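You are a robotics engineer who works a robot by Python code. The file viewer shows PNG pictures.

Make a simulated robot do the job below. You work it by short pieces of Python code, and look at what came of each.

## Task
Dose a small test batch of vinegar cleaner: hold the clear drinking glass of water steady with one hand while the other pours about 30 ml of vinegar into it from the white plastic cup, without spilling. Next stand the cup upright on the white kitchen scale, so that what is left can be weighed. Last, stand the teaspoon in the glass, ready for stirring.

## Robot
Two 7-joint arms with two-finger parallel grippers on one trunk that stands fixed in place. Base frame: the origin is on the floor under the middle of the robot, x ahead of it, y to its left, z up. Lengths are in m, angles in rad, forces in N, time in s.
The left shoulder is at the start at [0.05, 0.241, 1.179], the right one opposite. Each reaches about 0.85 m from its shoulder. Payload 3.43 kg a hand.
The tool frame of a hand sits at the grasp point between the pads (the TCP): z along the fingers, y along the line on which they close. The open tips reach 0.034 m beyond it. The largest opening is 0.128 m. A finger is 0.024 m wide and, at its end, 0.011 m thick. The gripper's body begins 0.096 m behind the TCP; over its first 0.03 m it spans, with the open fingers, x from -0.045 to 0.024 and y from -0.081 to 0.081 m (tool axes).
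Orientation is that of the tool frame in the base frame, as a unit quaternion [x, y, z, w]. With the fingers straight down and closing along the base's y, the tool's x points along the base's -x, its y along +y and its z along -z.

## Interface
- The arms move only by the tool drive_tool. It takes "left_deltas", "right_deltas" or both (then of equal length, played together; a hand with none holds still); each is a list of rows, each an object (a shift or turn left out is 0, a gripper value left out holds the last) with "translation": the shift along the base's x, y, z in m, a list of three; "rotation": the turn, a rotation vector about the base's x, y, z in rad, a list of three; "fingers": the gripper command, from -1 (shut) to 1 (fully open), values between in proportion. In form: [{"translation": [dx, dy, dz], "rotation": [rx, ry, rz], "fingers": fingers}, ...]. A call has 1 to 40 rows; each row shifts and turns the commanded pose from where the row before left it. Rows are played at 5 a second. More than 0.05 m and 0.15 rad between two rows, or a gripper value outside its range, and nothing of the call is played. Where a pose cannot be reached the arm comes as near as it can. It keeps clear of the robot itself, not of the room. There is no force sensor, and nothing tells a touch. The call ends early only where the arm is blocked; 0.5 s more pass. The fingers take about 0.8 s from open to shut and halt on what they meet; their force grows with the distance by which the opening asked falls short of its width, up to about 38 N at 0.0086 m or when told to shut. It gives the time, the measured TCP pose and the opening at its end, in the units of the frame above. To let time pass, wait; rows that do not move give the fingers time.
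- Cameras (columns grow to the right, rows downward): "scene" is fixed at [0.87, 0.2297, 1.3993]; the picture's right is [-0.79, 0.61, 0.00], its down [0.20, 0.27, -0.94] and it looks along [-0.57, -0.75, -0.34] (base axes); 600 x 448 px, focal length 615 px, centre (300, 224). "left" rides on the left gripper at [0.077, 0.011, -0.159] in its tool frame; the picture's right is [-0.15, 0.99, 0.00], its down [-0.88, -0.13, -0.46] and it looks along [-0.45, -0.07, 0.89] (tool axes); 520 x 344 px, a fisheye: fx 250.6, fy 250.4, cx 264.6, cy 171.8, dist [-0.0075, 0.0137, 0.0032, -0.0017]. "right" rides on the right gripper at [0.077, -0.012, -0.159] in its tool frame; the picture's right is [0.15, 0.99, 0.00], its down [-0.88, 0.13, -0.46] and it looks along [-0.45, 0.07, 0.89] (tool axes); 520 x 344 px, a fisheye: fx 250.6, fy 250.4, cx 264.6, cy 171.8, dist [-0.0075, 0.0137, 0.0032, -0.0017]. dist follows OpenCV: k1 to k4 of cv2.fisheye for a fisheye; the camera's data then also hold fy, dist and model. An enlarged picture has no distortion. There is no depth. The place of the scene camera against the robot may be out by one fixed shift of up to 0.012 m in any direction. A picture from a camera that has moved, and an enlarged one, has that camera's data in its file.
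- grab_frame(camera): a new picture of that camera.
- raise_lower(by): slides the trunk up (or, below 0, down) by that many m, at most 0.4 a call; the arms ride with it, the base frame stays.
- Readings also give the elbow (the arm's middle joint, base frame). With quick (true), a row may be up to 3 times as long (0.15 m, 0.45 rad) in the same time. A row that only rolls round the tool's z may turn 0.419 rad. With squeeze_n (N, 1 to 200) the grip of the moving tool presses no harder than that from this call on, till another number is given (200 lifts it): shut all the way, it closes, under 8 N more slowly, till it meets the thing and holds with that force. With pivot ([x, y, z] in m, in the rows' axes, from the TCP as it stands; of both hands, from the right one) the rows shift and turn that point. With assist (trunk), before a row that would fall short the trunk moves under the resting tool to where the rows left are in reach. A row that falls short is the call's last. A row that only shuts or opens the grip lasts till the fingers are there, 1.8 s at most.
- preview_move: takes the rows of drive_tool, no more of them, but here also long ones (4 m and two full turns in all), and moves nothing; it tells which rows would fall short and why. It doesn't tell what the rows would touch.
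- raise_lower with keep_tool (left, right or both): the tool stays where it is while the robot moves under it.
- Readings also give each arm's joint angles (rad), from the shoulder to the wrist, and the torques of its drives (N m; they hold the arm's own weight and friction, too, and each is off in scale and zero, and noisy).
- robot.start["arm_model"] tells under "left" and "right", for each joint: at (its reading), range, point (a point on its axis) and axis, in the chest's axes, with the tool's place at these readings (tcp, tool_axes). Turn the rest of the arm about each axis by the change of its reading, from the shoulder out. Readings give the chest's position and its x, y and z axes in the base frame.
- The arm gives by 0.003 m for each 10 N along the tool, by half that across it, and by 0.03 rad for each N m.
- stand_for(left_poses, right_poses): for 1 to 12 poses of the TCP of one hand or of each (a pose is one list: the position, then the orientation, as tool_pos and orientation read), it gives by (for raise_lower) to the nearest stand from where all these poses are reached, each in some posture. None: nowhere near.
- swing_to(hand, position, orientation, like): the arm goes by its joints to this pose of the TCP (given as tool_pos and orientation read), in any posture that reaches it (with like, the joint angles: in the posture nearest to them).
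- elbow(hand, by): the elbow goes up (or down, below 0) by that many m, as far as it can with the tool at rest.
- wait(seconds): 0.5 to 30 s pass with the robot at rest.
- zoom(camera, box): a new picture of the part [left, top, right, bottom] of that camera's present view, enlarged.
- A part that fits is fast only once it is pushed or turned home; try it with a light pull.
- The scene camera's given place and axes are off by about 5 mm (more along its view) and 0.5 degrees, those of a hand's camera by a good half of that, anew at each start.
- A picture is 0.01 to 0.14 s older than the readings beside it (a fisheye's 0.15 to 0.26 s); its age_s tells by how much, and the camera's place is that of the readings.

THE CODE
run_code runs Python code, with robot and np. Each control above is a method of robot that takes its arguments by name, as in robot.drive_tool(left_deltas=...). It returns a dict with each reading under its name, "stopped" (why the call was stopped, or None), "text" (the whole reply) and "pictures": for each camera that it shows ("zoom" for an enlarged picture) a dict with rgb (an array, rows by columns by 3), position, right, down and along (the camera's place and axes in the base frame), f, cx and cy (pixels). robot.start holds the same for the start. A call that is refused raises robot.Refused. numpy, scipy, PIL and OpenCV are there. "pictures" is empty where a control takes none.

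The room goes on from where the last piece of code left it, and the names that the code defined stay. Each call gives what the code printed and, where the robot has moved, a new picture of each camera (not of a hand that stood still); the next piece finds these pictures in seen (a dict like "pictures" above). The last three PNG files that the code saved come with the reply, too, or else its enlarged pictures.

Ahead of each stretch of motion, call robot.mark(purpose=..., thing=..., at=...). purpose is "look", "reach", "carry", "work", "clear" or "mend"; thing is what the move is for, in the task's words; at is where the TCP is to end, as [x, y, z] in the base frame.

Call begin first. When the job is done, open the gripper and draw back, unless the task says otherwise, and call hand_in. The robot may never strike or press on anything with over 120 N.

Request:
begin()

```text
The code runs in /workdir/runs/start0.
time_s: 0.0
left_tool_pos: [0.3669, -0.0683, 1.2147]
left_orientation: [-0.001, 1.0, -0.001, 0.0]
left_finger_gap: 0.1282
left_joint angles: [2.147, -0.04, -1.388, 1.244, -1.052, 1.873, -1.719]
left_joint torques: [10.67, 3.47, 5.41, -2.44, -0.03, 0.07, 0.0]
left_elbow: [0.3044, 0.2089, 1.3501]
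right_tool_pos: [0.2555, -0.358, 1.2133]
right_orientation: [0.0, 1.0, 0.0, 0.0]
right_finger_gap: 0.128
right_joint angles: [0.346, 2.154, 0.305, 2.016, -0.742, 1.855, -2.583]
right_joint torques: [3.1, 7.53, 4.8, -3.52, 0.1, 0.01, -0.02]
right_elbow: [0.0091, -0.4958, 1.3514]
trunk travel left (down, up): [-0.35, 0.051]
chest position: [-0.0, -0.0009, 1.1792]
chest axes: [[1.0, 0.0, 0.0], [0.0, 1.0, 0.0], [0.0, 0.0, 1.0]]
at 0 s; pictures: scene, right, left
```

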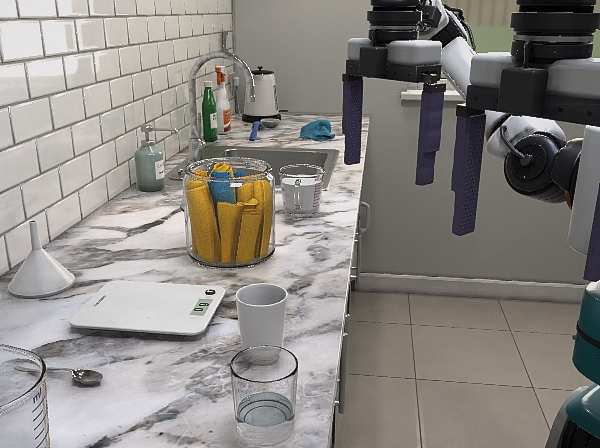

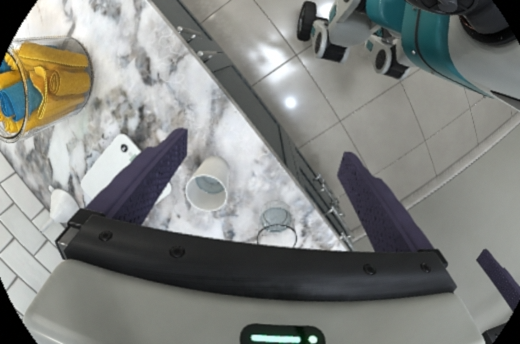

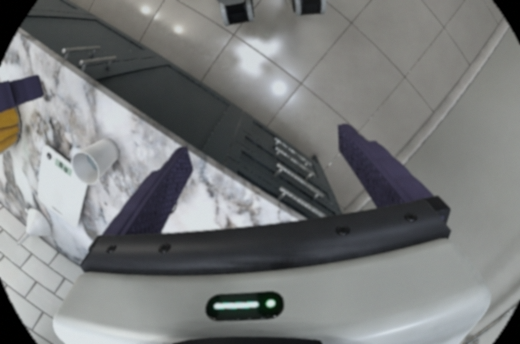

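```python
import json
for k,v in robot.start.items():
    if k not in('pictures',): print(k, v if k!='text' else '')
for c,p in robot.start['pictures'].items():
    print(c,{k:(v if k!='rgb' else v.shape) for k,v in p.items()})
from PIL import Image
z1=robot.zoom(camera='scene',box=[180,260,380,448])
z2=robot.zoom(camera='scene',box=[0,260,240,448])
for n,z in (('z1',z1),('z2',z2)):
    p=z['pictures']['zoom']; print({k:(v if k!='rgb' else v.shape) for k,v in p.items()}); Image.fromarray(p['rgb']).save(n+'.png')
```

```text
stopped None
text 
time_s 0.0
left_tool_pos [0.3669, -0.0683, 1.2147]
left_orientation [-0.001, 1.0, -0.001, 0.0]
left_finger_gap 0.1282
left_joint angles [2.147, -0.04, -1.388, 1.244, -1.052, 1.873, -1.719]
left_joint torques [10.67, 3.47, 5.41, -2.44, -0.03, 0.07, 0.0]
left_elbow [0.3044, 0.2089, 1.3501]
right_tool_pos [0.2555, -0.358, 1.2133]
right_orientation [0.0, 1.0, 0.0, 0.0]
right_finger_gap 0.128
right_joint angles [0.346, 2.154, 0.305, 2.016, -0.742, 1.855, -2.583]
right_joint torques [3.1, 7.53, 4.8, -3.52, 0.1, 0.01, -0.02]
right_elbow [0.0091, -0.4958, 1.3514]
trunk travel left (down, up) [-0.35, 0.051]
chest position [-0.0, -0.0009, 1.1792]
chest axes [[1.0, 0.0, 0.0], [0.0, 1.0, 0.0], [0.0, 0.0, 1.0]]
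arm_model {'left': {'at': [2.14658, -0.04084, -1.38666, 1.24494, -1.05191, 1.87309, -1.71845], 'range': [[-1.15192, 2.96706], [-0.40143, 2.56563], [-2.56563, 2.56563], [0.03491, 2.51327], [-2.86234, 2.86234], [-2.00713, 2.00713], [-3.00197, 3.00197]], 'point': [[0.05, 0.1768, 0.0], [0.05, 0.2412, 0.0], [0.1279, 0.2373, 0.0506], [0.3071, 0.2088, 0.1713], [0.3375, 0.1237, 0.2095], [0.3664, -0.0688, 0.2704], [0.3665, -0.0688, 0.2154]], 'axis': [[0.0, -1.0, 0.0], [-0.5445, 0.0, 0.8387], [-0.838, 0.0409, -0.5441], [0.5291, -0.1829, -0.8287], [-0.1419, 0.9437, -0.2989], [0.9889, 0.1488, 0.0001], [-0.0003, 0.0012, 1.0]], 'slides': [False, False, False, False, False, False, False], 'tcp': [0.3665, -0.069, 0.0344], 'tool_axes': [[-1.0, -0.0017, -0.0003], [-0.0017, 1.0, -0.0012], [0.0003, -0.0012, -1.0]]}, 'right': {'at': [0.34523, 2.15391, 0.30491, 2.01551, -0.74124, 1.85476, -2.58361], 'range': [[-1.15192, 2.96706], [-0.40143, 2.56563], [-2.56563, 2.56563], [0.03491, 2.51327], [-2.86234, 2.86234], [-2.00713, 2.00713], [-3.00197, 3.00197]], 'point': [[0.05, -0.1767, 0.0], [0.05, -0.2411, 0.0], [0.0327, -0.3188, 0.0482], [0.0085, -0.4966, 0.1718], [0.0903, -0.4615, 0.213], [0.2563, -0.3578, 0.2704], [0.2564, -0.3577, 0.2154]], 'axis': [[0.0, -1.0, 0.0], [-0.941, 0.0, -0.3384], [-0.1863, -0.8347, 0.5182], [-0.5519, 0.5252, 0.6477], [0.8139, 0.5083, 0.2814], [-0.5296, 0.8482, -0.0004], [0.0012, 0.0003, -1.0]], 'slides': [False, False, False, False, False, False, False], 'tcp': [0.2566, -0.3577, 0.0344], 'tool_axes': [[-1.0, -0.0002, -0.0012], [-0.0002, 1.0, 0.0003], [0.0012, 0.0003, -1.0]]}}
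scene {'position': array([0.87  , 0.2297, 1.3993]), 'right': array([-0.7932,  0.6089,  0.    ]), 'down': array([ 0.2042,  0.2661, -0.9421]), 'along': array([-0.5736, -0.7473, -0.3354]), 'f': 615.4, 'cx': 300.0, 'cy': 224.0, 'age_s': 0.031, 'rgb': (448, 600, 3)}
right {'position': array([ 0.1799, -0.3678,  1.3719]), 'right': array([-1.468e-01,  9.892e-01, -9.000e-04]), 'down': array([0.8802, 0.1311, 0.4561]), 'along': array([ 0.4512,  0.0662, -0.8899]), 'f': 250.6, 'cx': 264.6, 'cy': 171.8, 'fy': 250.4, 'dist': array([-0.0075,  0.0137,  0.0032, -0.0017]), 'model': 'fisheye', 'age_s': 0.211, 'rgb': (344, 520, 3)}
left {'position': array([ 0.2904, -0.0572,  1.3713]), 'right': array([ 1.457e-01,  9.894e-01, -8.000e-04]), 'down': array([ 0.8807, -0.1293,  0.4555]), 'along': array([ 0.4506, -0.0671, -0.8902]), 'f': 250.6, 'cx': 264.6, 'cy': 171.8, 'fy': 250.4, 'dist': array([-0.0075,  0.0137,  0.0032, -0.0017]), 'model': 'fisheye', 'age_s': 0.221, 'rgb': (344, 520, 3)}
{'position': array([0.87  , 0.2297, 1.3993]), 'right': array([-0.7932,  0.6089,  0.    ]), 'down': array([ 0.2042,  0.2661, -0.9421]), 'along': array([-0.5736, -0.7473, -0.3354]), 'f': 1466.6, 'cx': 347.7, 'cy': -85.8, 'age_s': 0.031, 'rgb': (448, 600, 3)}
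{'position': array([0.87  , 0.2297, 1.3993]), 'right': array([-0.7932,  0.6089,  0.    ]), 'down': array([ 0.2042,  0.2661, -0.9421]), 'along': array([-0.5736, -0.7473, -0.3354]), 'f': 1466.6, 'cx': 714.9, 'cy': -85.8, 'age_s': 0.031, 'rgb': (448, 600, 3)}
at 0 s; pictures: z1.png, z2.png
```

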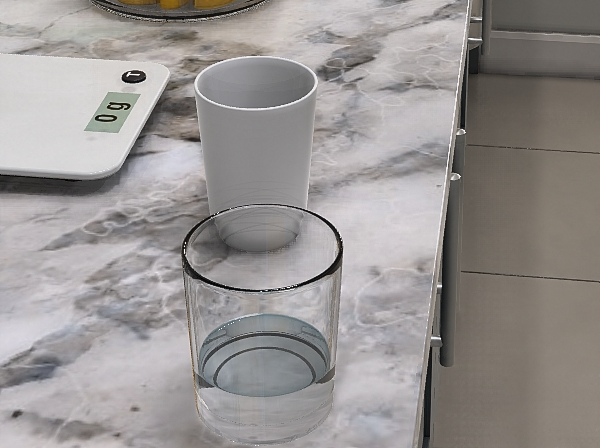

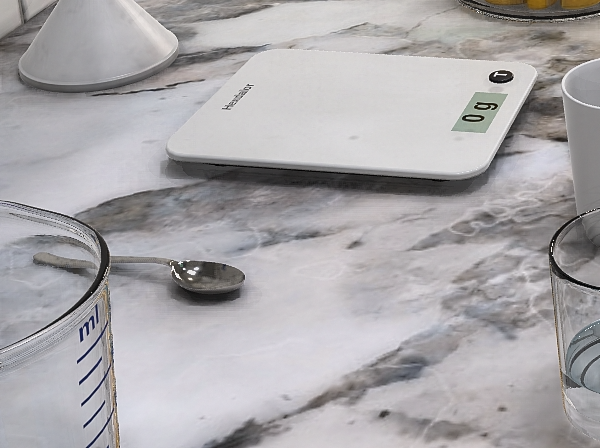

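```python
def Z(cam,box,name):
    z=robot.zoom(camera=cam,box=box); p=z['pictures']['zoom']; Image.fromarray(p['rgb']).save(name+'.png')
    print(name,{k:(np.round(v,4).tolist() if k!='rgb' else v.shape) for k,v in p.items() if k!='model'})
    return p
r1=Z('right',[170,145,310,255],'r1')
l1=Z('left',[20,115,150,245],'l1')
s1=Z('scene',[210,275,310,375],'s1')
```

```text
r1 {'position': [0.1799, -0.3678, 1.3719], 'right': [-0.1468, 0.9892, -0.0009], 'down': [0.8802, 0.1311, 0.4561], 'along': [0.4512, 0.0662, -0.8899], 'f': 860.7, 'cx': 355.6, 'cy': 151.8, 'age_s': 0.211, 'rgb': (520, 520, 3)}
l1 {'position': [0.2904, -0.0572, 1.3713], 'right': [0.1457, 0.9894, -0.0008], 'down': [0.8807, -0.1293, 0.4555], 'along': [0.4506, -0.0671, -0.8902], 'f': 502.6, 'cx': 767.5, 'cy': 232.5, 'age_s': 0.221, 'rgb': (520, 520, 3)}
s1 {'position': [0.87, 0.2297, 1.3993], 'right': [-0.7932, 0.6089, 0.0], 'down': [0.2042, 0.2661, -0.9421], 'along': [-0.5736, -0.7473, -0.3354], 'f': 2757.1, 'cx': 479.2, 'cy': -228.5, 'age_s': 0.031, 'rgb': (448, 600, 3)}
at 0 s; pictures: r1.png, l1.png, s1.png
```

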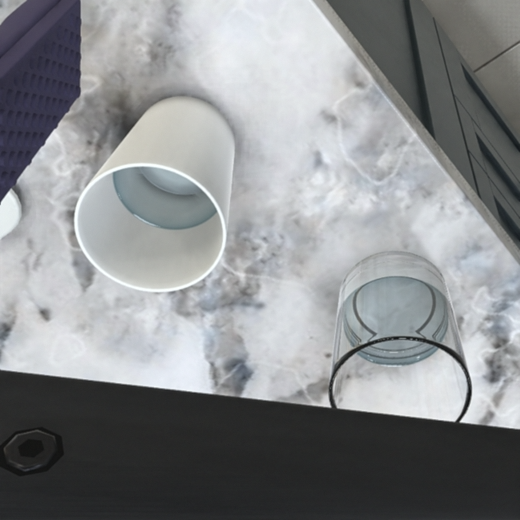

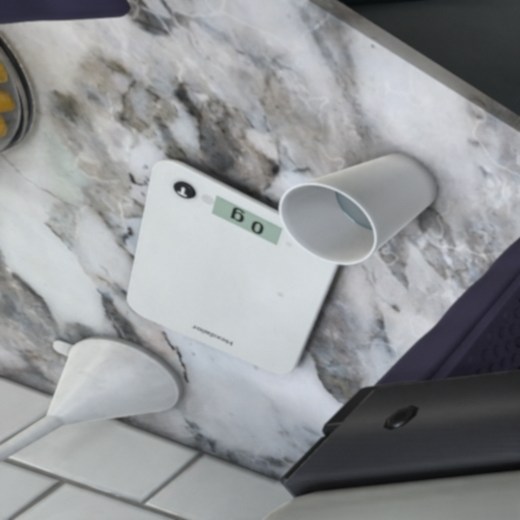

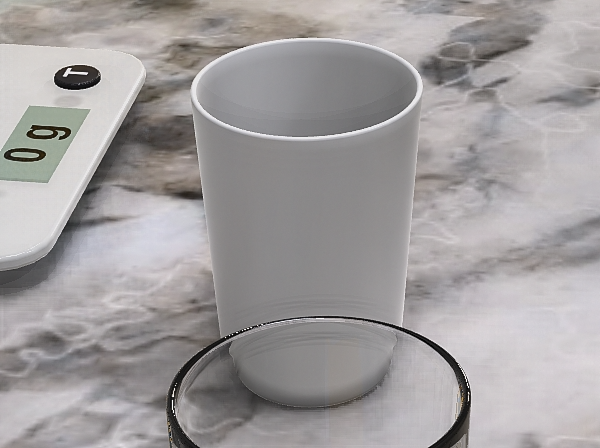

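```python
import cv2
from scipy.optimize import least_squares
from scipy.spatial.transform import Rotation as Rot
z1=z1['pictures']['zoom']; z2=z2['pictures']['zoom']
def ray(p,u,v):
    if p.get('model')=='fisheye':
        K=np.array([[p['f'],0,p['cx']],[0,p['fy'],p['cy']],[0,0,1.]])
        x,y=cv2.fisheye.undistortPoints(np.array([[[u,v]]],float),K,np.array(p['dist'],float))[0,0]
    else:
        x=(u-p['cx'])/p['f']; y=(v-p['cy'])/p['f']
    d=x*np.array(p['right'])+y*np.array(p['down'])+np.array(p['along'])
    return np.array(p['position']),d/np.linalg.norm(d)
def proj(p,X):
    X=np.atleast_2d(X)-np.array(p['position'])
    c=np.stack([X@p['right'],X@p['down'],X@p['along']],1)
    if p.get('model')=='fisheye':
        r=np.hypot(c[:,0],c[:,1]); th=np.arctan2(r,c[:,2]); k=p['dist']
        td=th*(1+k[0]*th**2+k[1]*th**4+k[2]*th**6+k[3]*th**8)
        return np.stack([p['f']*td*c[:,0]/r+p['cx'],p['fy']*td*c[:,1]/r+p['cy']],1)
    return np.stack([p['f']*c[:,0]/c[:,2]+p['cx'],p['f']*c[:,1]/c[:,2]+p['cy']],1)
def tri(*obs):
    A=np.zeros((3,3));b=np.zeros(3);R=[]
    for p,u,v in obs:
        o,d=ray(p,u,v);M=np.eye(3)-np.outer(d,d);A+=M;b+=M@o;R.append((o,M))
    X=np.linalg.solve(A,b)
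    return X,[round(float(np.linalg.norm(M@(X-o))),4) for o,M in R]
def onz(p,u,v,z):
    o,d=ray(p,u,v);return o+d*(z-o[2])/d[2]
print('cup rim',tri((r1,150.5,227),(l1,328,223),(s1,307,88.5)))
print('cup rim',tri((r1,150.5,227),(l1,328,223)))
print('T button',tri((l1,184,189),(s1,77,76)))
print('0',tri((l1,257,227),(s1,24,155)))
print('glass rim',tri((r1,400,392),(z1,262.5,247.5)))
def fitc(obs,x0):
    def res(x):
        o=[]
        for p,pts in obs:
            for u,v in pts:
                X=onz(p,u,v,x[2]); o.append(np.hypot(X[0]-x[0],X[1]-x[1])-x[3])
        return o
    s=least_squares(res,x0);return s.x.round(4),np.round(s.fun,4)
print(fitc([(r1,[(75,217),(150,163.5),(226,237),(160,291),(100,268),(105,173),(200,182),(205,275)]),(l1,[(279,207),(310,183),(377,237),(349,264),(300,246),(352,197)]),(s1,[(191,95),(307,38),(423,85),(310,141),(240,131),(380,127),(240,49),(380,48)])],[.45,-.35,1,.04]))
print(fitc([(r1,[(329.5,392),(400,336),(471,395),(350,350),(452,355),(462,420)]),(z1,[(181.5,250),(262,204),(343,246),(263,292),(205,217),(320,216)])],[.45,-.2,1,.04]))
```

```text
cup rim (array([ 0.42147   , -0.43900511,  1.00380298]), [0.0035, 0.0053, 0.0043])
cup rim (array([ 0.41656166, -0.43401903,  1.00976557]), [0.0029, 0.0029])
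T button (array([ 0.39228667, -0.65269771,  0.91558878]), [0.0028, 0.0028])
0 (array([ 0.44111501, -0.6070591 ,  0.91514013]), [0.0025, 0.0025])
glass rim (array([ 0.51896237, -0.2938876 ,  0.99895966]), [0.0021, 0.0021])
(array([ 0.4224, -0.4371,  1.0059,  0.0374]), array([-0.0012, -0.0013,  0.0017,  0.0021, -0.0003, -0.0022,  0.0006,
        0.0019,  0.002 ,  0.0047, -0.0013, -0.0061, -0.0033,  0.0042,
        0.0042,  0.0009, -0.0045, -0.0004,  0.0009, -0.0034,  0.0033,
       -0.0025]))
(array([ 0.5189, -0.2943,  1.0004,  0.041 ]), array([-0.0028,  0.0021,  0.0013,  0.0015,  0.0013,  0.0013,  0.0006,
       -0.0003, -0.0027, -0.002 ,  0.0019, -0.0021]))
at 0 s; pictures: none, as the robot has not moved
```

```python
s2=Z('scene',[205,340,325,448],'s2')
r2=Z('right',[175,150,240,215],'r2')
r3=Z('right',[20,110,190,260],'r3')
S0=robot.start['pictures']['scene'];R0=robot.start['pictures']['right'];L0=robot.start['pictures']['left']
for n,(u,v) in dict(edge1=(330,447),edge2=(352,245),edge3=(367,120),spoonbowl=(87,378),spoonend=(14,367),funnel=(42,286),jar=(230,255),wall1=(0,275),wall2=(130,187)).items():
    print(n,onz(S0,u,v,0.90).round(3))
```

```text
s2 {'position': [0.87, 0.2297, 1.3993], 'right': [-0.7932, 0.6089, 0.0], 'down': [0.2042, 0.2661, -0.9421], 'along': [-0.5736, -0.7473, -0.3354], 'f': 2552.9, 'cx': 445.2, 'cy': -481.2, 'age_s': 0.031, 'rgb': (448, 600, 3)}
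r2 {'position': [0.1799, -0.3678, 1.3719], 'right': [-0.1468, 0.9892, -0.0009], 'down': [0.8802, 0.1311, 0.4561], 'along': [0.4512, 0.0662, -0.8899], 'f': 1861.1, 'cx': 703.1, 'cy': 174.9, 'age_s': 0.211, 'rgb': (520, 520, 3)}
r3 {'position': [0.1799, -0.3678, 1.3719], 'right': [-0.1468, 0.9892, -0.0009], 'down': [0.8802, 0.1311, 0.4561], 'along': [0.4512, 0.0662, -0.8899], 'f': 414.8, 'cx': 647.2, 'cy': 221.9, 'age_s': 0.211, 'rgb': (520, 520, 3)}
edge1 [ 0.473 -0.229  0.9  ]
edge2 [ 0.009 -0.703  0.9  ]
edge3 [-1.098 -1.828  0.9  ]
spoonbowl [ 0.653 -0.55   0.9  ]
spoonend [ 0.728 -0.643  0.9  ]
funnel [ 0.614 -0.902  0.9  ]
jar [ 0.253 -0.818  0.9  ]
wall1 [ 0.665 -1.005  0.9  ]
wall2 [ 0.213 -1.439  0.9  ]
at 0 s; pictures: s2.png, r2.png, r3.png
```

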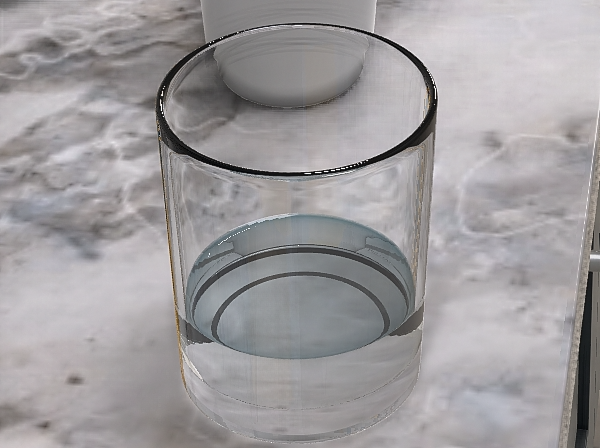

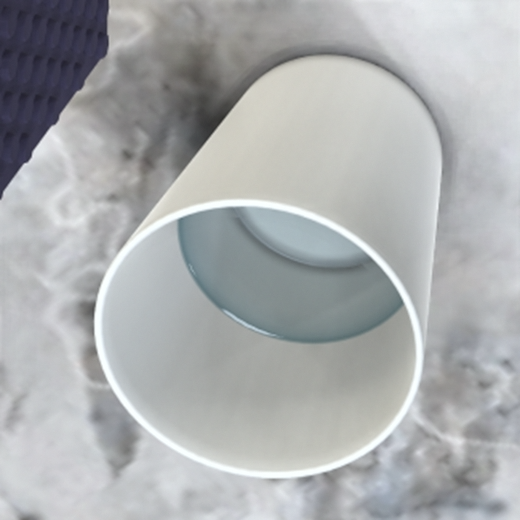

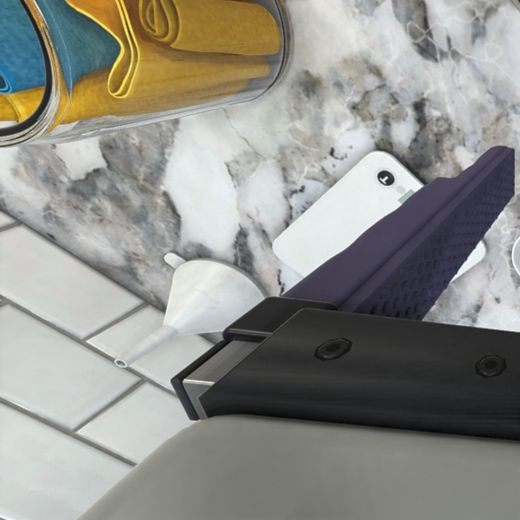

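```python
def adj(p,d):
    q=dict(p);R=Rot.from_rotvec(d[3:6]).as_matrix()
    q['position']=np.array(p['position'])+d[:3]
    for k in('right','down','along'):q[k]=R@np.array(p[k])
    return q
TH=np.linspace(0,2*np.pi,721)
def circ(x,y,z,r): return np.stack([x+r*np.cos(TH),y+r*np.sin(TH),z+0*TH],1)
def cdist(p,C,pts):
    uv=proj(p,C);o=[]
    c=uv.mean(0)
    for q in pts:
        q=np.array(q,float);i=np.argmin(((uv[:-1]-q)**2).sum(1));t=uv[i+1]-uv[i];t/=np.linalg.norm(t);n=np.array([t[1],-t[0]])
        if n@(uv[i]-c)<0:n=-n
        o.append((q-uv[i])@n)
    return np.array(o)/p['f']
# bright rim points, subpixel, along rays from the centre
from scipy.ndimage import map_coordinates
def crop(p,box,name,s=4):
    im=Image.fromarray(p['rgb']).crop(box);im=im.resize((im.width*s,im.height*s),Image.BICUBIC);im.save(name+'.png')
cams={'S':0,'R':1,'L':2}
cuprim=[('R',r2,[(94.5,322),(232,199.5),(425,352),(280,478),(130,238),(350,232),(393,424),(150,432)]),('L',l1,[(279,207),(310,183),(377,237),(349,264),(300,246),(352,197)]),('S',s1,[(191,95),(307,38),(423,85),(310,141.5),(240,131),(380,127),(240,49.5),(380,49)])]
cupbase=[('R',r2,[(325,54),(280,64),(400,79),(432,119)]),('S',s2,[(290,108),(240,97),(340,94)]),('L',l1,[(397,153),(425,164),(437,186)])]
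glrim=[('R',r1,[(329.5,392),(400,336),(471.5,395),(350,351),(452,355),(462,420)]),('S',s2,[(156,105),(297,23),(438,97),(300,177),(200,47.5),(400,47.5)])]
glbase=[('R',r1,[(395,250),(360,260),(430,261)]),('S',s2,[(300,443),(230,430),(380,423)])]
pts=[[('L',l1,184,189),('S',s1,77,76),('R',r3,385.5,177.5)],[('R',r3,120,363),('S',S0,33,222)]]
def res(x):
    D=x[:18].reshape(3,6);cx,cy,cz,cr,cb,gx,gy,gz,gr,gb,zt=x[18:29];P=x[29:].reshape(-1,3)
    o=[D[0,:3]/.007,D[0,3:]/.006,D[1,:3]/.002,D[1,3:]/.004,D[2,:3]/.002,D[2,3:]/.004]
    for obs,C,sg in((cuprim,circ(cx,cy,cz,cr),1),(cupbase,circ(cx,cy,zt+.002,cb),2),(glrim,circ(gx,gy,gz,gr),1),(glbase,circ(gx,gy,zt+.002,gb),2)):
        for c,p,q in obs:
            o.append(cdist(adj(p,D[cams[c]]),C,q)/(sg*(0.0005 if c=='S' else 0.0012)))
    for X,ob in zip(P,pts):
        for c,p,u,v in ob:o.append((proj(adj(p,D[cams[c]]),X)[0]-[u,v])/p['f']/0.002)
    return np.concatenate(o)
x0=np.r_[np.zeros(18),.42,-.437,1.005,.037,.027,.519,-.294,1.0,.041,.037,.9,.39,-.65,.915,.61,-.9,1.02]
s=least_squares(res,x0,x_scale=.01)
print(s.cost,len(s.fun));print(s.x[:18].reshape(3,6).round(4));print(dict(zip('cx,cy,cz,cr,cb,gx,gy,gz,gr,gb,zt'.split(','),s.x[18:29].round(4))),s.x[29:].round(4))
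print(np.sqrt(np.diag(np.linalg.inv(s.jac.T@s.jac)))[18:29].round(4))
D=s.x[:18].reshape(3,6);cx,cy,cz,cr,cb,gx,gy,gz,gr,gb,zt=s.x[18:29]
def fitlev(p,x,y,pts,x0):
    q=least_squares(lambda a:cdist(p,circ(x,y,a[0],a[1]),pts)*p['f'],x0,x_scale=.01);return q.x.round(4),q.fun.round(1)
print('cup liquid',fitlev(adj(r2,D[1]),cx,cy,[(177,222),(190,272),(222,309),(270,336),(320,343),(370,330),(402,306)],[.95,.03]))
print('cup floor',fitlev(adj(r2,D[1]),cx,cy,[(236,212),(265,247),(320,267),(365,262)],[.91,.025]))
print('glass liquid',fitlev(adj(s2,D[0]),gx,gy,[(185,290),(300,213),(415,285),(300,359),(225,232),(380,236),(220,342),(380,339)],[.93,.035]))
print('glass liquid R',fitlev(adj(r1,D[1]),gx,gy,[(343,318),(395,276),(448,320),(395,366)],[.93,.035]))
```

```text
13.700425961538436 78
[[-0.0046  0.0017  0.0013 -0.0004  0.0037 -0.0039]
 [-0.0002 -0.0005 -0.0022 -0.0007  0.0033  0.0008]
 [ 0.0006  0.0003  0.0021 -0.0021 -0.0015  0.0002]]
{'cx': np.float64(0.4179), 'cy': np.float64(-0.4353), 'cz': np.float64(1.01), 'cr': np.float64(0.037), 'cb': np.float64(0.0282), 'gx': np.float64(0.5108), 'gy': np.float64(-0.2942), 'gz': np.float64(1.002), 'gr': np.float64(0.0401), 'gb': np.float64(0.0348), 'zt': np.float64(0.9079)} [ 0.3904 -0.6376  0.9277  0.6051 -0.8893  1.035 ]
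[0.0022 0.0026 0.0033 0.0003 0.0009 0.0025 0.0021 0.0033 0.0003 0.0011
 0.004 ]
cup liquid (array([0.9601, 0.0311]), array([-0.6, -0.6, -1.1,  0.3,  1. ,  0.6,  0.5]))
cup floor (array([0.9325, 0.0248]), array([-0.3,  0.4, -0.4,  0.4]))
glass liquid (array([0.9385, 0.0342]), array([-1.1,  2.6, -1.8,  0.2,  2.5, -3. ,  0.5,  1.7]))
glass liquid R (array([0.9388, 0.0337]), array([-1.3,  1.7, -1.5,  1.7]))
at 0 s; pictures: none, as the robot has not moved
```

```python
AM=robot.start['arm_model']
def fk(h,q,chest=np.array([0,-0.0009,1.1792]),full=False):
    m=AM[h];R=np.eye(3);t=np.zeros(3);P=[];A=[]
    for i in range(7):
        a=np.array(m['axis'][i]);a=a/np.linalg.norm(a);p=np.array(m['point'][i])
        P.append(R@p+t+chest);A.append(R@a)
        Ri=Rot.from_rotvec(a*(q[i]-m['at'][i])).as_matrix()
        t=t+R@(p-Ri@p);R=R@Ri
    X=R@np.array(m['tcp'])+t+chest;T=R@np.array(m['tool_axes']).T
    return (X,T,np.array(P),np.array(A)) if full else (X,T)
def ori(head,pitch,roll=0):
    h,p=np.radians([head,pitch]);z=np.array([np.cos(h)*np.cos(p),np.sin(h)*np.cos(p),-np.sin(p)])
    x=np.array([np.cos(h)*np.sin(p),np.sin(h)*np.sin(p),np.cos(p)]);y=np.cross(z,x)
    return np.stack([x,y,z],1)@Rot.from_rotvec([0,0,np.radians(roll)]).as_matrix()
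def ik(h,X,T,q0,chest=np.array([0,-0.0009,1.1792]),w=1e-3):
    rg=np.array(AM[h]['range']);q0=np.clip(q0,rg[:,0]+1e-3,rg[:,1]-1e-3)
    def r(q):
        x,t=fk(h,q,chest);return np.r_[x-X,0.3*Rot.from_matrix(t@T.T).as_rotvec(),w*(q-q0)]
    s=least_squares(r,q0,bounds=(rg[:,0],rg[:,1]));return s.x,np.linalg.norm(s.fun[:6])
rng=np.random.default_rng(0)
def sols(h,X,T,n=25,chest=np.array([0,-0.0009,1.1792])):
    rg=np.array(AM[h]['range']);o=[]
    for i in range(n):
        q,e=ik(h,X,T,rng.uniform(rg[:,0],rg[:,1]),chest,1e-4)
        if e<1e-3:o.append((q,fk(h,q,chest,True)[2][3],np.min(np.minimum(q-rg[:,0],rg[:,1]-q))))
    o.sort(key=lambda a:-a[2])
    for q,e,m in o[:8]:print(q.round(2),'elbow',e.round(2),'margin',round(m,2))
print('L');sols('left',np.array([gx,gy,.965]),ori(-75,15))
print('R');sols('right',np.array([cx,cy,.956]),ori(-20,20))
Sa=adj(S0,D[0]);z2a=adj(z2,D[0]);l1a=adj(l1,D[2])
for n,(u,v) in dict(bowltip=(245,278),bowlc=(208,277),neck=(172,263),end=(33,258)).items():print(n,onz(z2a,u,v,zt+.006).round(3))
for u,v in[(160,160),(125,305),(292,378)]:print('scale',onz(l1a,u,v,0.925).round(3))
for u,v in[(160,158),(478,177),(543,66),(262,48)]:print('scale s',onz(z2a,u,v,0.925).round(3))
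for z in(1.0,1.05):print('jug',onz(z2a,108,255,z).round(3),onz(z2a,0,200,z).round(3),onz(z2a,0,370,z).round(3))
```

```text
L
[ 1.27 -0.07 -1.67  1.16 -1.25  0.09 -0.57] elbow [0.34 0.2  1.09] margin 0.34
[ 1.28 -0.07 -1.69  1.16 -1.19  0.08 -0.62] elbow [0.34 0.2  1.09] margin 0.33
[ 1.34 -0.08 -1.78  1.16 -0.22  0.03 -1.49] elbow [0.35 0.2  1.11] margin 0.32
[ 1.35 -0.08 -1.79  1.16  0.04  0.03 -1.74] elbow [0.35 0.2  1.11] margin 0.32
[ 1.37 -0.08 -1.82  1.16 -2.45 -0.04  0.78] elbow [0.35 0.2  1.11] margin 0.32
[ 1.02 -0.09 -1.28  1.16 -1.74  0.35 -0.48] elbow [0.31 0.19 1.02] margin 0.31
[ 0.72 -0.26 -0.8   1.16 -2.07  0.68 -0.71] elbow [0.26 0.15 0.97] margin 0.14
[ 0.71 -0.27 -0.78  1.16 -2.08  0.69 -0.72] elbow [0.25 0.14 0.97] margin 0.13
R
[ 1.14  1.69 -1.85  2.45 -0.37 -1.13 -1.2 ] elbow [ 0.03 -0.55  1.18] margin 0.06
[-0.26  1.81 -0.57  2.45 -0.39 -1.22 -0.94] elbow [ 0.08 -0.55  1.24] margin 0.06
[ 1.41  1.71 -2.11  2.45  2.78  1.11  1.9 ] elbow [ 0.02 -0.55  1.17] margin 0.06
[ 0.91  1.69 -1.64  2.45  2.77  1.14  1.97] elbow [ 0.04 -0.55  1.19] margin 0.06
[ 0.85  1.69 -1.58  2.45  2.77  1.14  1.98] elbow [ 0.04 -0.55  1.19] margin 0.06
[-0.21 -0.13  0.61  2.45 -2.83  1.02 -0.25] elbow [ 0.   -0.21  0.87] margin 0.03
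[ 2.9   1.34  2.56  2.45 -0.39 -1.22 -0.95] elbow [ 0.08 -0.55  1.23] margin 0.01
[-0.26 -0.05  0.57  2.45 -2.86  0.99 -0.14] elbow [-0.01 -0.24  0.87] margin 0.0
bowltip [ 0.63  -0.519  0.914]
bowlc [ 0.647 -0.533  0.914]
neck [ 0.659 -0.561  0.914]
end [ 0.723 -0.617  0.914]
scale [ 0.361 -0.644  0.925]
scale [ 0.506 -0.796  0.925]
scale [ 0.629 -0.676  0.925]
scale s [ 0.628 -0.673  0.925]
scale s [ 0.474 -0.523  0.925]
scale s [ 0.353 -0.64   0.925]
scale s [ 0.508 -0.799  0.925]
jug [ 0.718 -0.447  1.   ] [ 0.747 -0.536  1.   ] [ 0.783 -0.382  1.   ]
jug [ 0.736 -0.362  1.05 ] [ 0.762 -0.44   1.05 ] [ 0.793 -0.306  1.05 ]
at 0 s; pictures: none, as the robot has not moved
```

```python
from scipy.spatial.transform import Slerp
def Q(T):return Rot.from_matrix(T).as_quat().tolist()
def cur(st,h):return np.array(st[h+'_tool_pos']),Rot.from_quat(st[h+'_orientation']).as_matrix()
def rows_from(poses,fing=None):
    o=[]
    for i in range(1,len(poses)):
        r={'translation':(poses[i][0]-poses[i-1][0]).tolist(),'rotation':Rot.from_matrix(poses[i][1]@poses[i-1][1].T).as_rotvec().tolist()}
        if fing is not None and fing[i-1] is not None:r['fingers']=float(fing[i-1])
        o.append(r)
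    return o
def ease(n):
    t=np.linspace(0,1,n+1);a=0.25
    v=np.minimum(1,np.minimum((t[:-1]+t[1:])/2,1-(t[:-1]+t[1:])/2)/a);return np.r_[0,np.cumsum(v)/v.sum()]
def bez(P,s):
    P=[np.array(p,float) for p in P]
    while len(P)>1:P=[(1-s)*a+s*b for a,b in zip(P[:-1],P[1:])]
    return P[0]
def track(h,poses,q0,chest=np.array([0,-0.0009,1.1792]),every=3):
    q=np.array(q0);Qs=[]
    for i,(X,T) in enumerate(poses):
        q,e=ik(h,X,T,q,chest,3e-3);Qs.append(q)
        if every and(i%every==0 or i==len(poses)-1):print(i,q.round(2),'e',round(e,4),'elbow',fk(h,q,chest,True)[2][3].round(2))
    return Qs
st=robot.start
def apath(h,yaw0,head,pitch,ctrl,n):
    X0,T0=cur(st,h);E=ease(n);E0=Rot.from_matrix(T0@ori(yaw0,90).T).as_rotvec()
    return [(bez([X0]+ctrl,s),Rot.from_rotvec(E0*(1-s)).as_matrix()@ori(yaw0+(head-yaw0)*s,90+(pitch-90)*s)) for s in E]
TR=ori(8,15);TL=ori(-78,15)
GR=np.array([cx,cy,.956]);GL=np.array([gx,gy,.965])
sols('right',GR,TR)
preR=GR-0.07*TR[:,2]+[0,0,.06];preL=GL-0.11*TL[:,2]+[0,0,.02]
for yaw0 in(180,-180):
    pr=apath('right',yaw0,8,15,[[.35,-.42,1.2],preR],34)
    print(yaw0);track('right',pr,st['right_joint angles'],every=4)
    print(robot.preview_move(right_deltas=rows_from(pr))['text'])
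pl=apath('left',-180,-78,15,[[.45,-.1,1.15],preL],34)
track('left',pl,st['left_joint angles'],every=6)
print(robot.preview_move(left_deltas=rows_from(pl)))
```

```text
[-0.83  0.71  0.66  2.2  -1.81  0.34 -0.42] elbow [-0.11 -0.45  1.01] margin 0.31
[ 1.39  1.94 -2.08  2.2  -1.34 -0.37 -0.53] elbow [-0.05 -0.54  1.19] margin 0.31
[ 1.23  1.91 -1.96  2.2  -1.34 -0.44 -0.49] elbow [-0.03 -0.54  1.2 ] margin 0.31
[ 0.86  1.88 -1.68  2.2  -1.33 -0.56 -0.43] elbow [-0.01 -0.54  1.23] margin 0.31
[ 0.44  1.89 -1.35  2.2  -1.32 -0.69 -0.38] elbow [ 0.02 -0.54  1.25] margin 0.31
[-0.01 -0.05  1.01  2.2   1.11 -1.39  2.25] elbow [ 0.06 -0.24  0.87] margin 0.31
[-0.07 -0.01  0.98  2.2   1.13 -1.33  2.28] elbow [ 0.04 -0.25  0.87] margin 0.31
[-0.16  0.05  0.92  2.2   1.17 -1.23  2.33] elbow [ 0.01 -0.27  0.87] margin 0.31
180
0 [ 0.35  2.15  0.3   2.02 -0.74  1.86 -2.58] e 0.0 elbow [ 0.01 -0.5   1.35]
4 [ 0.29  2.2   0.28  1.97 -0.72  1.85 -2.52] e 0.0 elbow [ 0.01 -0.49  1.36]
8 [ 0.16  2.27  0.2   1.82 -0.66  1.84 -2.34] e 0.0 elbow [ 0.04 -0.48  1.38]
12 [ 0.04  2.28  0.06  1.64 -0.51  1.82 -2.09] e 0.0 elbow [ 0.06 -0.48  1.38]
16 [ 0.11  2.19 -0.16  1.58 -0.37  1.71 -1.81] e 0.0 elbow [ 0.05 -0.5   1.36]
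20 [ 0.39  2.17 -0.58  1.69 -0.21  1.41 -1.64] e 0.0 elbow [ 0.   -0.5   1.34]
24 [ 0.67  2.27 -1.04  1.96  0.02  0.96 -1.68] e 0.0 elbow [-0.06 -0.49  1.33]
28 [ 1.04  2.32 -1.49  2.25  0.22  0.44 -1.9 ] e 0.0 elbow [-0.12 -0.48  1.28]
32 [ 1.42  2.36 -1.85  2.38  0.25  0.14 -2.07] e 0.0 elbow [-0.16 -0.47  1.2 ]
34 [ 1.48  2.37 -1.9   2.39  0.24  0.1  -2.09] e 0.0 elbow [-0.16 -0.47  1.19]
every row is in reach
-180
0 [ 0.35  2.15  0.3   2.02 -0.74  1.86 -2.58] e 0.0 elbow [ 0.01 -0.5   1.35]
4 [ 0.27  2.16  0.34  1.98 -0.75  1.88 -2.71] e 0.0 elbow [ 0.02 -0.5   1.36]
8 [-0.05  2.12  0.59  1.9  -0.84  2.01 -3.  ] e 0.0062 elbow [ 0.07 -0.5   1.35]
12 [-0.45  2.16  0.98  2.14 -0.97  2.01 -3.  ] e 0.0944 elbow [ 0.14 -0.49  1.34]
16 [-0.68  2.34  1.12  2.48 -1.15  2.01 -3.  ] e 0.1493 elbow [ 0.2  -0.45  1.35]
20 [-0.9   2.57  0.92  2.51 -1.55  2.01 -3.  ] e 0.1846 elbow [ 0.27 -0.4   1.34]
24 [-0.88  2.57 -0.14  2.51 -2.86  1.68 -3.  ] e 0.1911 elbow [ 0.26 -0.41  1.33]
28 [-1.14  2.57  0.    2.51 -2.86  2.01 -3.  ] e 0.2379 elbow [ 0.29 -0.41  1.27]
32 [-1.14  2.57  0.04  2.51 -2.86  2.01 -3.  ] e 0.2887 elbow [ 0.29 -0.41  1.27]
34 [-1.14  2.57  0.05  2.51 -2.86  2.01 -3.  ] e 0.2959 elbow [ 0.3  -0.41  1.27]
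right hand would fall short: row 9, 10, 11, 12, 13, 14, 15, 16, 17, 18, 19, 20, 21, 22, 23, 24, 25, 26, 27, 28, 29, 30, 31 (row 9: joint 6, 7 at its end (1 is at the shoulder); short by 0.008 m and 0.14 rad; another posture of the arm reaches the last pose; with assist the robot looks for a place from which the rows are in reach)
0 [ 2.15 -0.04 -1.39  1.25 -1.05  1.87 -1.72] e 0.0 elbow [0.31 0.21 1.35]
6 [ 2.1  -0.07 -1.42  1.12 -1.01  1.89 -1.65] e 0.0 elbow [0.31 0.2  1.34]
12 [ 1.95 -0.09 -1.45  0.91 -0.9   1.83 -1.43] e 0.0 elbow [0.33 0.19 1.29]
18 [ 1.75  0.07 -1.44  1.04 -0.83  1.49 -1.14] e 0.0 elbow [0.35 0.24 1.24]
24 [ 1.54  0.26 -1.46  1.37 -0.9   0.9  -0.89] e 0.0 elbow [0.35 0.3  1.17]
30 [ 1.42  0.32 -1.63  1.58 -1.08  0.25 -0.67] e 0.0 elbow [0.35 0.32 1.13]
34 [ 1.44  0.3  -1.74  1.59 -1.11  0.07 -0.6 ] e 0.0 elbow [0.35 0.31 1.14]
{'stopped': None, 'text': 'every row is in reach', 'every row is in reach': '', 'pictures': {}}
at 0 s; pictures: scene
```

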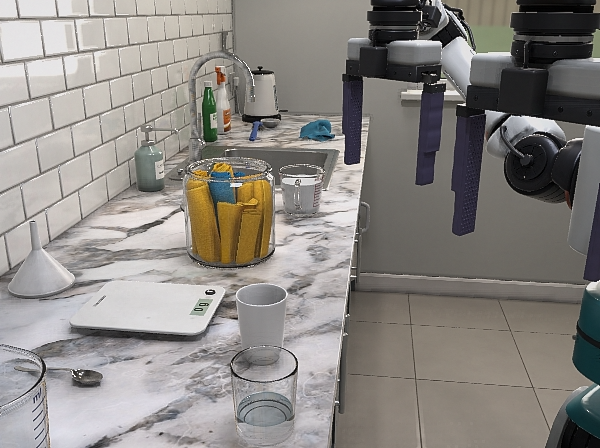

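```python
from scipy.spatial import cKDTree
def boxpts(x0,x1,y0,y1,z0,z1,s=.004):
    g=np.stack(np.meshgrid(*[np.linspace(a,b,max(2,int((b-a)/s)+1)) for a,b in((x0,x1),(y0,y1),(z0,z1))],indexing='ij'),-1)
    m=np.zeros(g.shape[:3],bool);m[[0,-1]]=1;m[:,[0,-1]]=1;m[:,:,[0,-1]]=1;return g[m]
def grip(gap):
    g=gap/2;P={}
    P['fing']=np.vstack([boxpts(-.012,.012,g,g+.012,.01,.034),boxpts(-.012,.012,g,g+.017,-.03,.01),boxpts(-.013,.013,g,g+.024,-.096,-.03)]);P['fing']=np.vstack([P['fing'],P['fing']*[1,-1,1]])
    P['body']=np.vstack([boxpts(-.045,.024,-.081,.081,-.126,-.096),boxpts(-.05,.045,-.085,.085,-.17,-.126),boxpts(-.045,.045,-.045,.045,-.28,-.17),boxpts(.04,.105,-.04,.04,-.2,-.14)])
    return P
def W(P,X,T):return P@T.T+X
def cone(r0,r1,z0,z1):
    return np.vstack([circ(0,0,z,r0+(r1-r0)*(z-z0)/(z1-z0))[::8] for z in np.linspace(z0,z1,35)])
glassP=cone(.036,.0405,zt,gz)+[gx,gy,0]
def dv(a):return np.array([np.cos(np.radians(a)),np.sin(np.radians(a)),0])
ez=np.array([0,0,1.])
def pourpose(th,pd,back,up,TR,hrim,yaw=0):
    d=dv(pd);Rt=Rot.from_rotvec(np.cross(ez,d)*np.radians(th)).as_matrix()
    L=np.array([gx,gy,gz+up])-back*d
    return L-Rt@(0.036*d+hrim*ez),Rt@Rot.from_rotvec(ez*np.radians(yaw)).as_matrix()@TR,Rt
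def md(A,B):return round(float(cKDTree(A).query(B)[0].min()),4)
gR=grip(.066);gL=grip(.077)
LP=np.vstack([W(v,GL,TL) for v in gL.values()])
hrim=cz-GR[2];cupP=cone(.028,.037,zt-GR[2],hrim)
for pd in(98,75,60):
  for th,up in((45,.04),(55,.028),(62,.024)):
    X,T,Rt=pourpose(th,pd,.013,up,TR,hrim)
    RP=np.vstack([W(v,X,T) for v in gR.values()]);C=W(cupP,X,Rt)
    print(pd,th,X.round(3),'cup-glass',md(C,glassP),'R-glass',md(RP,glassP),'R-L',md(RP,LP),'cup-L',md(C,LP),'minz',RP[:,2].min().round(3))
# volume against tilt
def retained(th,H=.097,rr=.0353,sl=.084):
    z=np.linspace(0,H,400);r=rr-sl*z  # depth below rim
    xc=rr-z/np.tan(np.radians(th));u=np.clip(xc/r,-1,1)
    return np.trapezoid(r*r*(np.arccos(u)-u*np.sqrt(1-u*u)),z)*1e6
z=np.linspace(.05,.097,100);print('V0',np.trapezoid(np.pi*(.0353-.084*z)**2,z)*1e6)
for th in range(50,72,2):print(th,round(retained(th),1))
q=track('right',apath('right',180,8,15,[[.35,-.42,1.2],preR],34)+[(GR,TR)],st['right_joint angles'],every=0)[-1]
for pd in(75,60):
    Xe=pourpose(45,pd,.013,.04,TR,hrim)[0]
    pp=[(bez([GR,GR+[0,0,.08],Xe],s),pourpose(45*s*s,pd,0,0,TR,hrim)[1]) for s in np.linspace(0,1,12)]+[pourpose(t,pd,.013,.028,TR,hrim)[:2] for t in(50,55,60,65)]
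    track('right',pp,q)
```

```text
98 45 [ 0.521 -0.37   1.029] cup-glass 0.0121 R-glass 0.0008 R-L 0.0179 cup-L 0.0481 minz 0.958
98 55 [ 0.522 -0.371  1.029] cup-glass 0.0097 R-glass 0.0005 R-L 0.0151 cup-L 0.0486 minz 0.95
98 62 [ 0.522 -0.371  1.032] cup-glass 0.0105 R-glass 0.0018 R-L 0.0181 cup-L 0.0507 minz 0.95
75 45 [ 0.491 -0.368  1.029] cup-glass 0.0122 R-glass 0.0007 R-L 0.0179 cup-L 0.035 minz 0.977
75 55 [ 0.491 -0.369  1.029] cup-glass 0.0097 R-glass 0.0022 R-L 0.0179 cup-L 0.0371 minz 0.973
75 62 [ 0.491 -0.369  1.032] cup-glass 0.0106 R-glass 0.0065 R-L 0.0219 cup-L 0.0407 minz 0.976
60 45 [ 0.473 -0.361  1.029] cup-glass 0.0121 R-glass 0.0011 R-L 0.0091 cup-L 0.0271 minz 0.977
60 55 [ 0.472 -0.362  1.029] cup-glass 0.0096 R-glass 0.003 R-L 0.0093 cup-L 0.0307 minz 0.973
60 62 [ 0.472 -0.361  1.032] cup-glass 0.0105 R-glass 0.0085 R-L 0.0134 cup-L 0.0355 minz 0.975
V0 125.45096551111232
50 156.2
52 147.1
54 137.5
56 127.1
58 116.0
60 104.4
62 92.8
64 81.5
66 70.6
68 60.1
70 50.1
0 [ 2.    2.18 -2.43  2.2   0.11 -0.05 -2.17] e 0.0 elbow [-0.1 -0.5  1.1]
3 [ 1.85  2.12 -2.22  2.29  0.18 -0.15 -2.16] e 0.0 elbow [-0.09 -0.52  1.13]
6 [ 1.72  2.   -2.02  2.37  0.25 -0.37 -2.23] e 0.0 elbow [-0.06 -0.53  1.15]
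9 [ 1.69  1.78 -1.91  2.43  0.32 -0.74 -2.4 ] e 0.0 elbow [ 0.01 -0.55  1.17]
12 [ 1.69  1.5  -1.9   2.42  0.3  -1.12 -2.55] e 0.0 elbow [ 0.09 -0.55  1.18]
15 [ 1.74  1.39 -1.89  2.43  0.36 -1.35 -2.75] e 0.0 elbow [ 0.12 -0.54  1.19]
0 [ 2.    2.18 -2.43  2.2   0.11 -0.05 -2.17] e 0.0 elbow [-0.1 -0.5  1.1]
3 [ 1.81  2.11 -2.19  2.3   0.2  -0.16 -2.15] e 0.0 elbow [-0.09 -0.52  1.13]
6 [ 1.59  1.99 -1.88  2.39  0.38 -0.4  -2.27] e 0.0 elbow [-0.06 -0.53  1.17]
9 [ 1.56  1.76 -1.68  2.45  0.59 -0.85 -2.48] e 0.0 elbow [ 0.01 -0.55  1.18]
12 [ 1.6   1.44 -1.64  2.42  0.66 -1.31 -2.62] e 0.0 elbow [ 0.11 -0.55  1.18]
15 [ 1.68  1.27 -1.63  2.37  0.76 -1.6  -2.77] e 0.0 elbow [ 0.16 -0.53  1.19]
at 0 s; pictures: none, as the robot has not moved
```

```python
gR=grip(.062)
for hl,pl_,zl in((-78,15,.96),(-85,12,.958)):
 TL=ori(hl,pl_);GL=np.array([gx,gy,zl]);LP=np.vstack([W(v,GL,TL) for v in gL.values()])
 for hr,pr_,zr,pd in((8,15,.945,80),(8,15,.945,70),(3,15,.945,72)):
  TR=ori(hr,pr_);GR=np.array([cx,cy,zr]);hrim=cz-zr;cupP=cone(.028,.037,zt-zr,hrim)
  print(hl,hr,pd)
  for th,up in((45,.044),(55,.032),(62,.028)):
    X,T,Rt=pourpose(th,pd,.015,up,TR,hrim)
    RP=np.vstack([W(v,X,T) for v in gR.values()]);C=W(cupP,X,Rt)
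    print('  ',th,X.round(3),'cup-glass',md(C,glassP),'R-glass',md(RP,glassP),'R-L',md(RP,LP),'cup-L',md(C,LP),'minz',RP[:,2].min().round(3))
```

```text
-78 8 80
   45 [ 0.496 -0.379  1.026] cup-glass 0.0164 R-glass 0.0048 R-L 0.0274 cup-L 0.0451 minz 0.976
   55 [ 0.495 -0.382  1.026] cup-glass 0.014 R-glass 0.0132 R-L 0.0308 cup-L 0.0476 minz 0.974
   62 [ 0.495 -0.382  1.031] cup-glass 0.0149 R-glass 0.018 R-L 0.035 cup-L 0.0512 minz 0.978
-78 8 70
   45 [ 0.481 -0.375  1.026] cup-glass 0.0164 R-glass 0.0069 R-L 0.0228 cup-L 0.0399 minz 0.974
   55 [ 0.48  -0.378  1.026] cup-glass 0.0141 R-glass 0.015 R-L 0.0254 cup-L 0.0435 minz 0.972
   62 [ 0.48  -0.378  1.031] cup-glass 0.0149 R-glass 0.0196 R-L 0.0302 cup-L 0.0479 minz 0.976
-78 3 72
   45 [ 0.484 -0.376  1.026] cup-glass 0.0164 R-glass 0.0053 R-L 0.0234 cup-L 0.0411 minz 0.975
   55 [ 0.483 -0.379  1.026] cup-glass 0.014 R-glass 0.0135 R-L 0.0268 cup-L 0.0444 minz 0.973
   62 [ 0.483 -0.379  1.031] cup-glass 0.0149 R-glass 0.0184 R-L 0.0312 cup-L 0.0486 minz 0.977
-85 8 80
   45 [ 0.496 -0.379  1.026] cup-glass 0.0164 R-glass 0.0048 R-L 0.0313 cup-L 0.049 minz 0.976
   55 [ 0.495 -0.382  1.026] cup-glass 0.014 R-glass 0.0132 R-L 0.0339 cup-L 0.051 minz 0.974
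   62 [ 0.495 -0.382  1.031] cup-glass 0.0149 R-glass 0.018 R-L 0.0373 cup-L 0.0542 minz 0.978
-85 8 70
   45 [ 0.481 -0.375  1.026] cup-glass 0.0164 R-glass 0.0069 R-L 0.0258 cup-L 0.044 minz 0.974
   55 [ 0.48  -0.378  1.026] cup-glass 0.0141 R-glass 0.015 R-L 0.0288 cup-L 0.0466 minz 0.972
   62 [ 0.48  -0.378  1.031] cup-glass 0.0149 R-glass 0.0196 R-L 0.0327 cup-L 0.0503 minz 0.976
-85 3 72
   45 [ 0.484 -0.376  1.026] cup-glass 0.0164 R-glass 0.0053 R-L 0.0268 cup-L 0.0449 minz 0.975
   55 [ 0.483 -0.379  1.026] cup-glass 0.014 R-glass 0.0135 R-L 0.0303 cup-L 0.0474 minz 0.973
   62 [ 0.483 -0.379  1.031] cup-glass 0.0149 R-glass 0.0184 R-L 0.0344 cup-L 0.051 minz 0.977
at 0 s; pictures: none, as the robot has not moved
```

```python
TL=ori(-80,14);GL=np.array([gx,gy,.96]);TR=ori(8,16);GR=np.array([cx,cy,.946])
preR=GR-0.075*TR[:,2]+[0,0,.035];preL=GL-0.09*TL[:,2]+[0,0,.015]
n=32
pr=apath('right',180,8,16,[[.35,-.43,1.19],preR+[0,0,.07],preR],n)
pl=apath('left',-180,-80,14,[[.44,-.1,1.17],preL+[-.005,.03,.06],preL],n)
go=grip(.128);cupW=cone(.028,.037,zt,cz)+[cx,cy,0]
m=[]
for (a,A),(b,B) in zip(pr,pl):
    RP=np.vstack([W(v,a,A) for v in go.values()]);LP=np.vstack([W(v,b,B) for v in go.values()])
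    m.append((md(cupW,RP),md(glassP,RP),md(glassP,LP),md(RP[::3],LP[::3]),RP[:,2].min(),LP[:,2].min()))
m=np.min(m,0);print(m)
rr,rl=rows_from(pr),rows_from(pl)
print(max(np.linalg.norm(r['rotation']) for r in rr+rl))
pv=robot.preview_move(left_deltas=rl,right_deltas=rr)['text'];print(pv)
def show(r):
    for k in('stopped','time_s','left_tool_pos','left_orientation','left_finger_gap','left_joint angles','right_tool_pos','right_orientation','right_finger_gap','right_joint angles','right_elbow','chest position'):print(k,r.get(k))
if m[:4].min()>.015 and pv.startswith('every'):
    robot.mark(purpose='reach',thing='clear drinking glass (left hand) and white plastic cup (right hand)',at=GL.tolist())
    st=robot.drive_tool(left_deltas=rl,right_deltas=rr);show(st)
```

```text
[0.0111     0.1157     0.0377     0.1212     0.98076599 0.97633416]
0.1361531972103363
every row is in reach
at 0 s; pictures: scene
```

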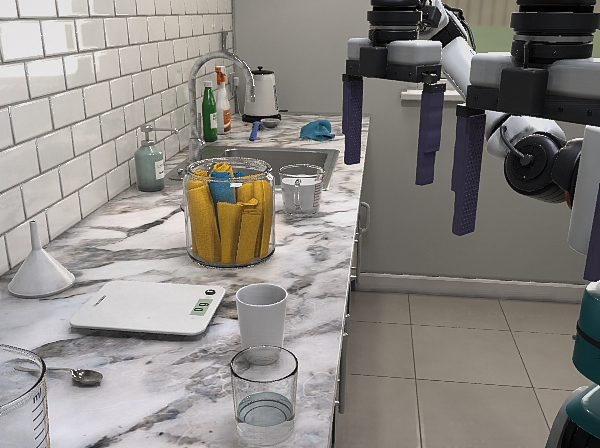

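```python
preR=GR-0.08*TR[:,2]+[0,0,.04]
pr=apath('right',180,8,16,[[.33,-.43,1.2],preR+[-.012,-.005,.14],preR],n)
m=[]
for (a,A),(b,B) in zip(pr,pl):
    RP=np.vstack([W(v,a,A) for v in go.values()]);LP=np.vstack([W(v,b,B) for v in go.values()])
    m.append((md(cupW,RP),md(glassP,RP),md(glassP,LP),md(RP[::3],LP[::3]),RP[:,2].min(),LP[:,2].min()))
m=np.min(m,0);print(m)
rr,rl=rows_from(pr),rows_from(pl)
pv=robot.preview_move(left_deltas=rl,right_deltas=rr)['text'];print(pv)
if m[:4].min()>.02 and pv.startswith('every'):
    robot.mark(purpose='reach',thing='clear drinking glass (left hand) and white plastic cup (right hand)',at=GL.tolist())
    st=robot.drive_tool(left_deltas=rl,right_deltas=rr);show(st)
```

```text
[0.0306     0.1205     0.0377     0.1212     0.98714418 0.97633416]
every row is in reach
stopped None
time_s 6.8
left_tool_pos [0.495, -0.2078, 0.9953]
left_orientation [0.605, -0.506, 0.47, 0.397]
left_finger_gap 0.1282
left_joint angles [1.288, 0.234, -1.595, 1.468, -1.011, 0.192, -0.848]
right_tool_pos [0.3438, -0.4461, 1.0062]
right_orientation [0.797, 0.056, 0.599, -0.044]
right_finger_gap 0.128
right_joint angles [1.531, 2.382, -2.005, 2.361, 0.155, 0.124, -2.079]
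right_elbow [-0.1631, -0.4688, 1.1781]
chest position [-0.0, -0.0009, 1.1788]
at 7 s; pictures: scene, right, left
```

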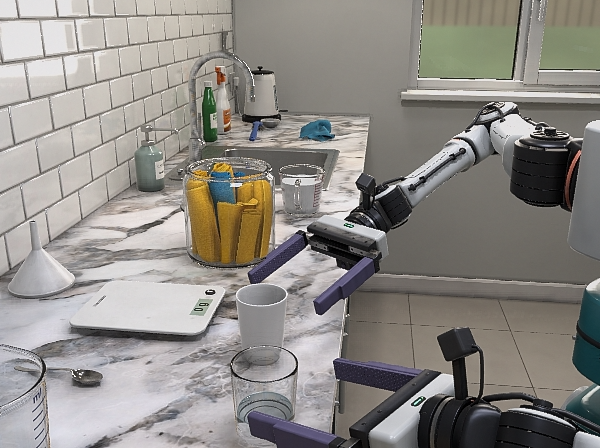

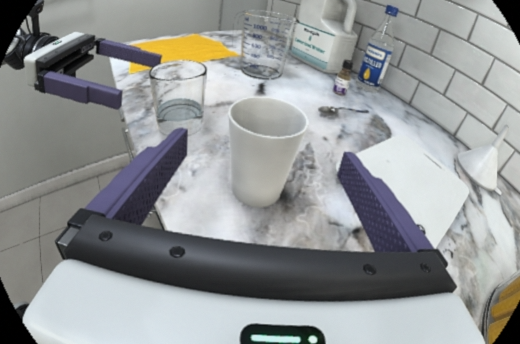

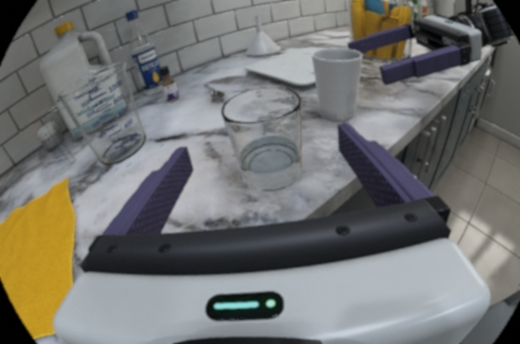

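```python
R1=seen['right'];L1=seen['left']
r4=Z('right',[210,90,330,210],'r4')
l4=Z('left',[205,80,320,195],'l4')
r5=Z('right',[135,50,225,140],'r5')
```

```text
r4 {'position': [0.2117, -0.4524, 1.1249], 'right': [0.1809, -0.9738, 0.137], 'down': [-0.6565, -0.2234, -0.7204], 'along': [0.7322, 0.0404, -0.6799], 'f': 1024.1, 'cx': 235.2, 'cy': 356.9, 'age_s': 0.201, 'rgb': (520, 520, 3)}
l4 {'position': [0.4596, -0.077, 1.1083], 'right': [-0.9812, -0.134, -0.1383], 'down': [0.0136, 0.6681, -0.744], 'along': [0.1922, -0.7319, -0.6538], 'f': 1059.6, 'cx': 269.6, 'cy': 417.4, 'age_s': 0.211, 'rgb': (520, 520, 3)}
r5 {'position': [0.2117, -0.4524, 1.1249], 'right': [0.1809, -0.9738, 0.137], 'down': [-0.6565, -0.2234, -0.7204], 'along': [0.7322, 0.0404, -0.6799], 'f': 1115.8, 'cx': 698.7, 'cy': 660.2, 'age_s': 0.201, 'rgb': (520, 520, 3)}
at 7 s; pictures: r4.png, l4.png, r5.png
```

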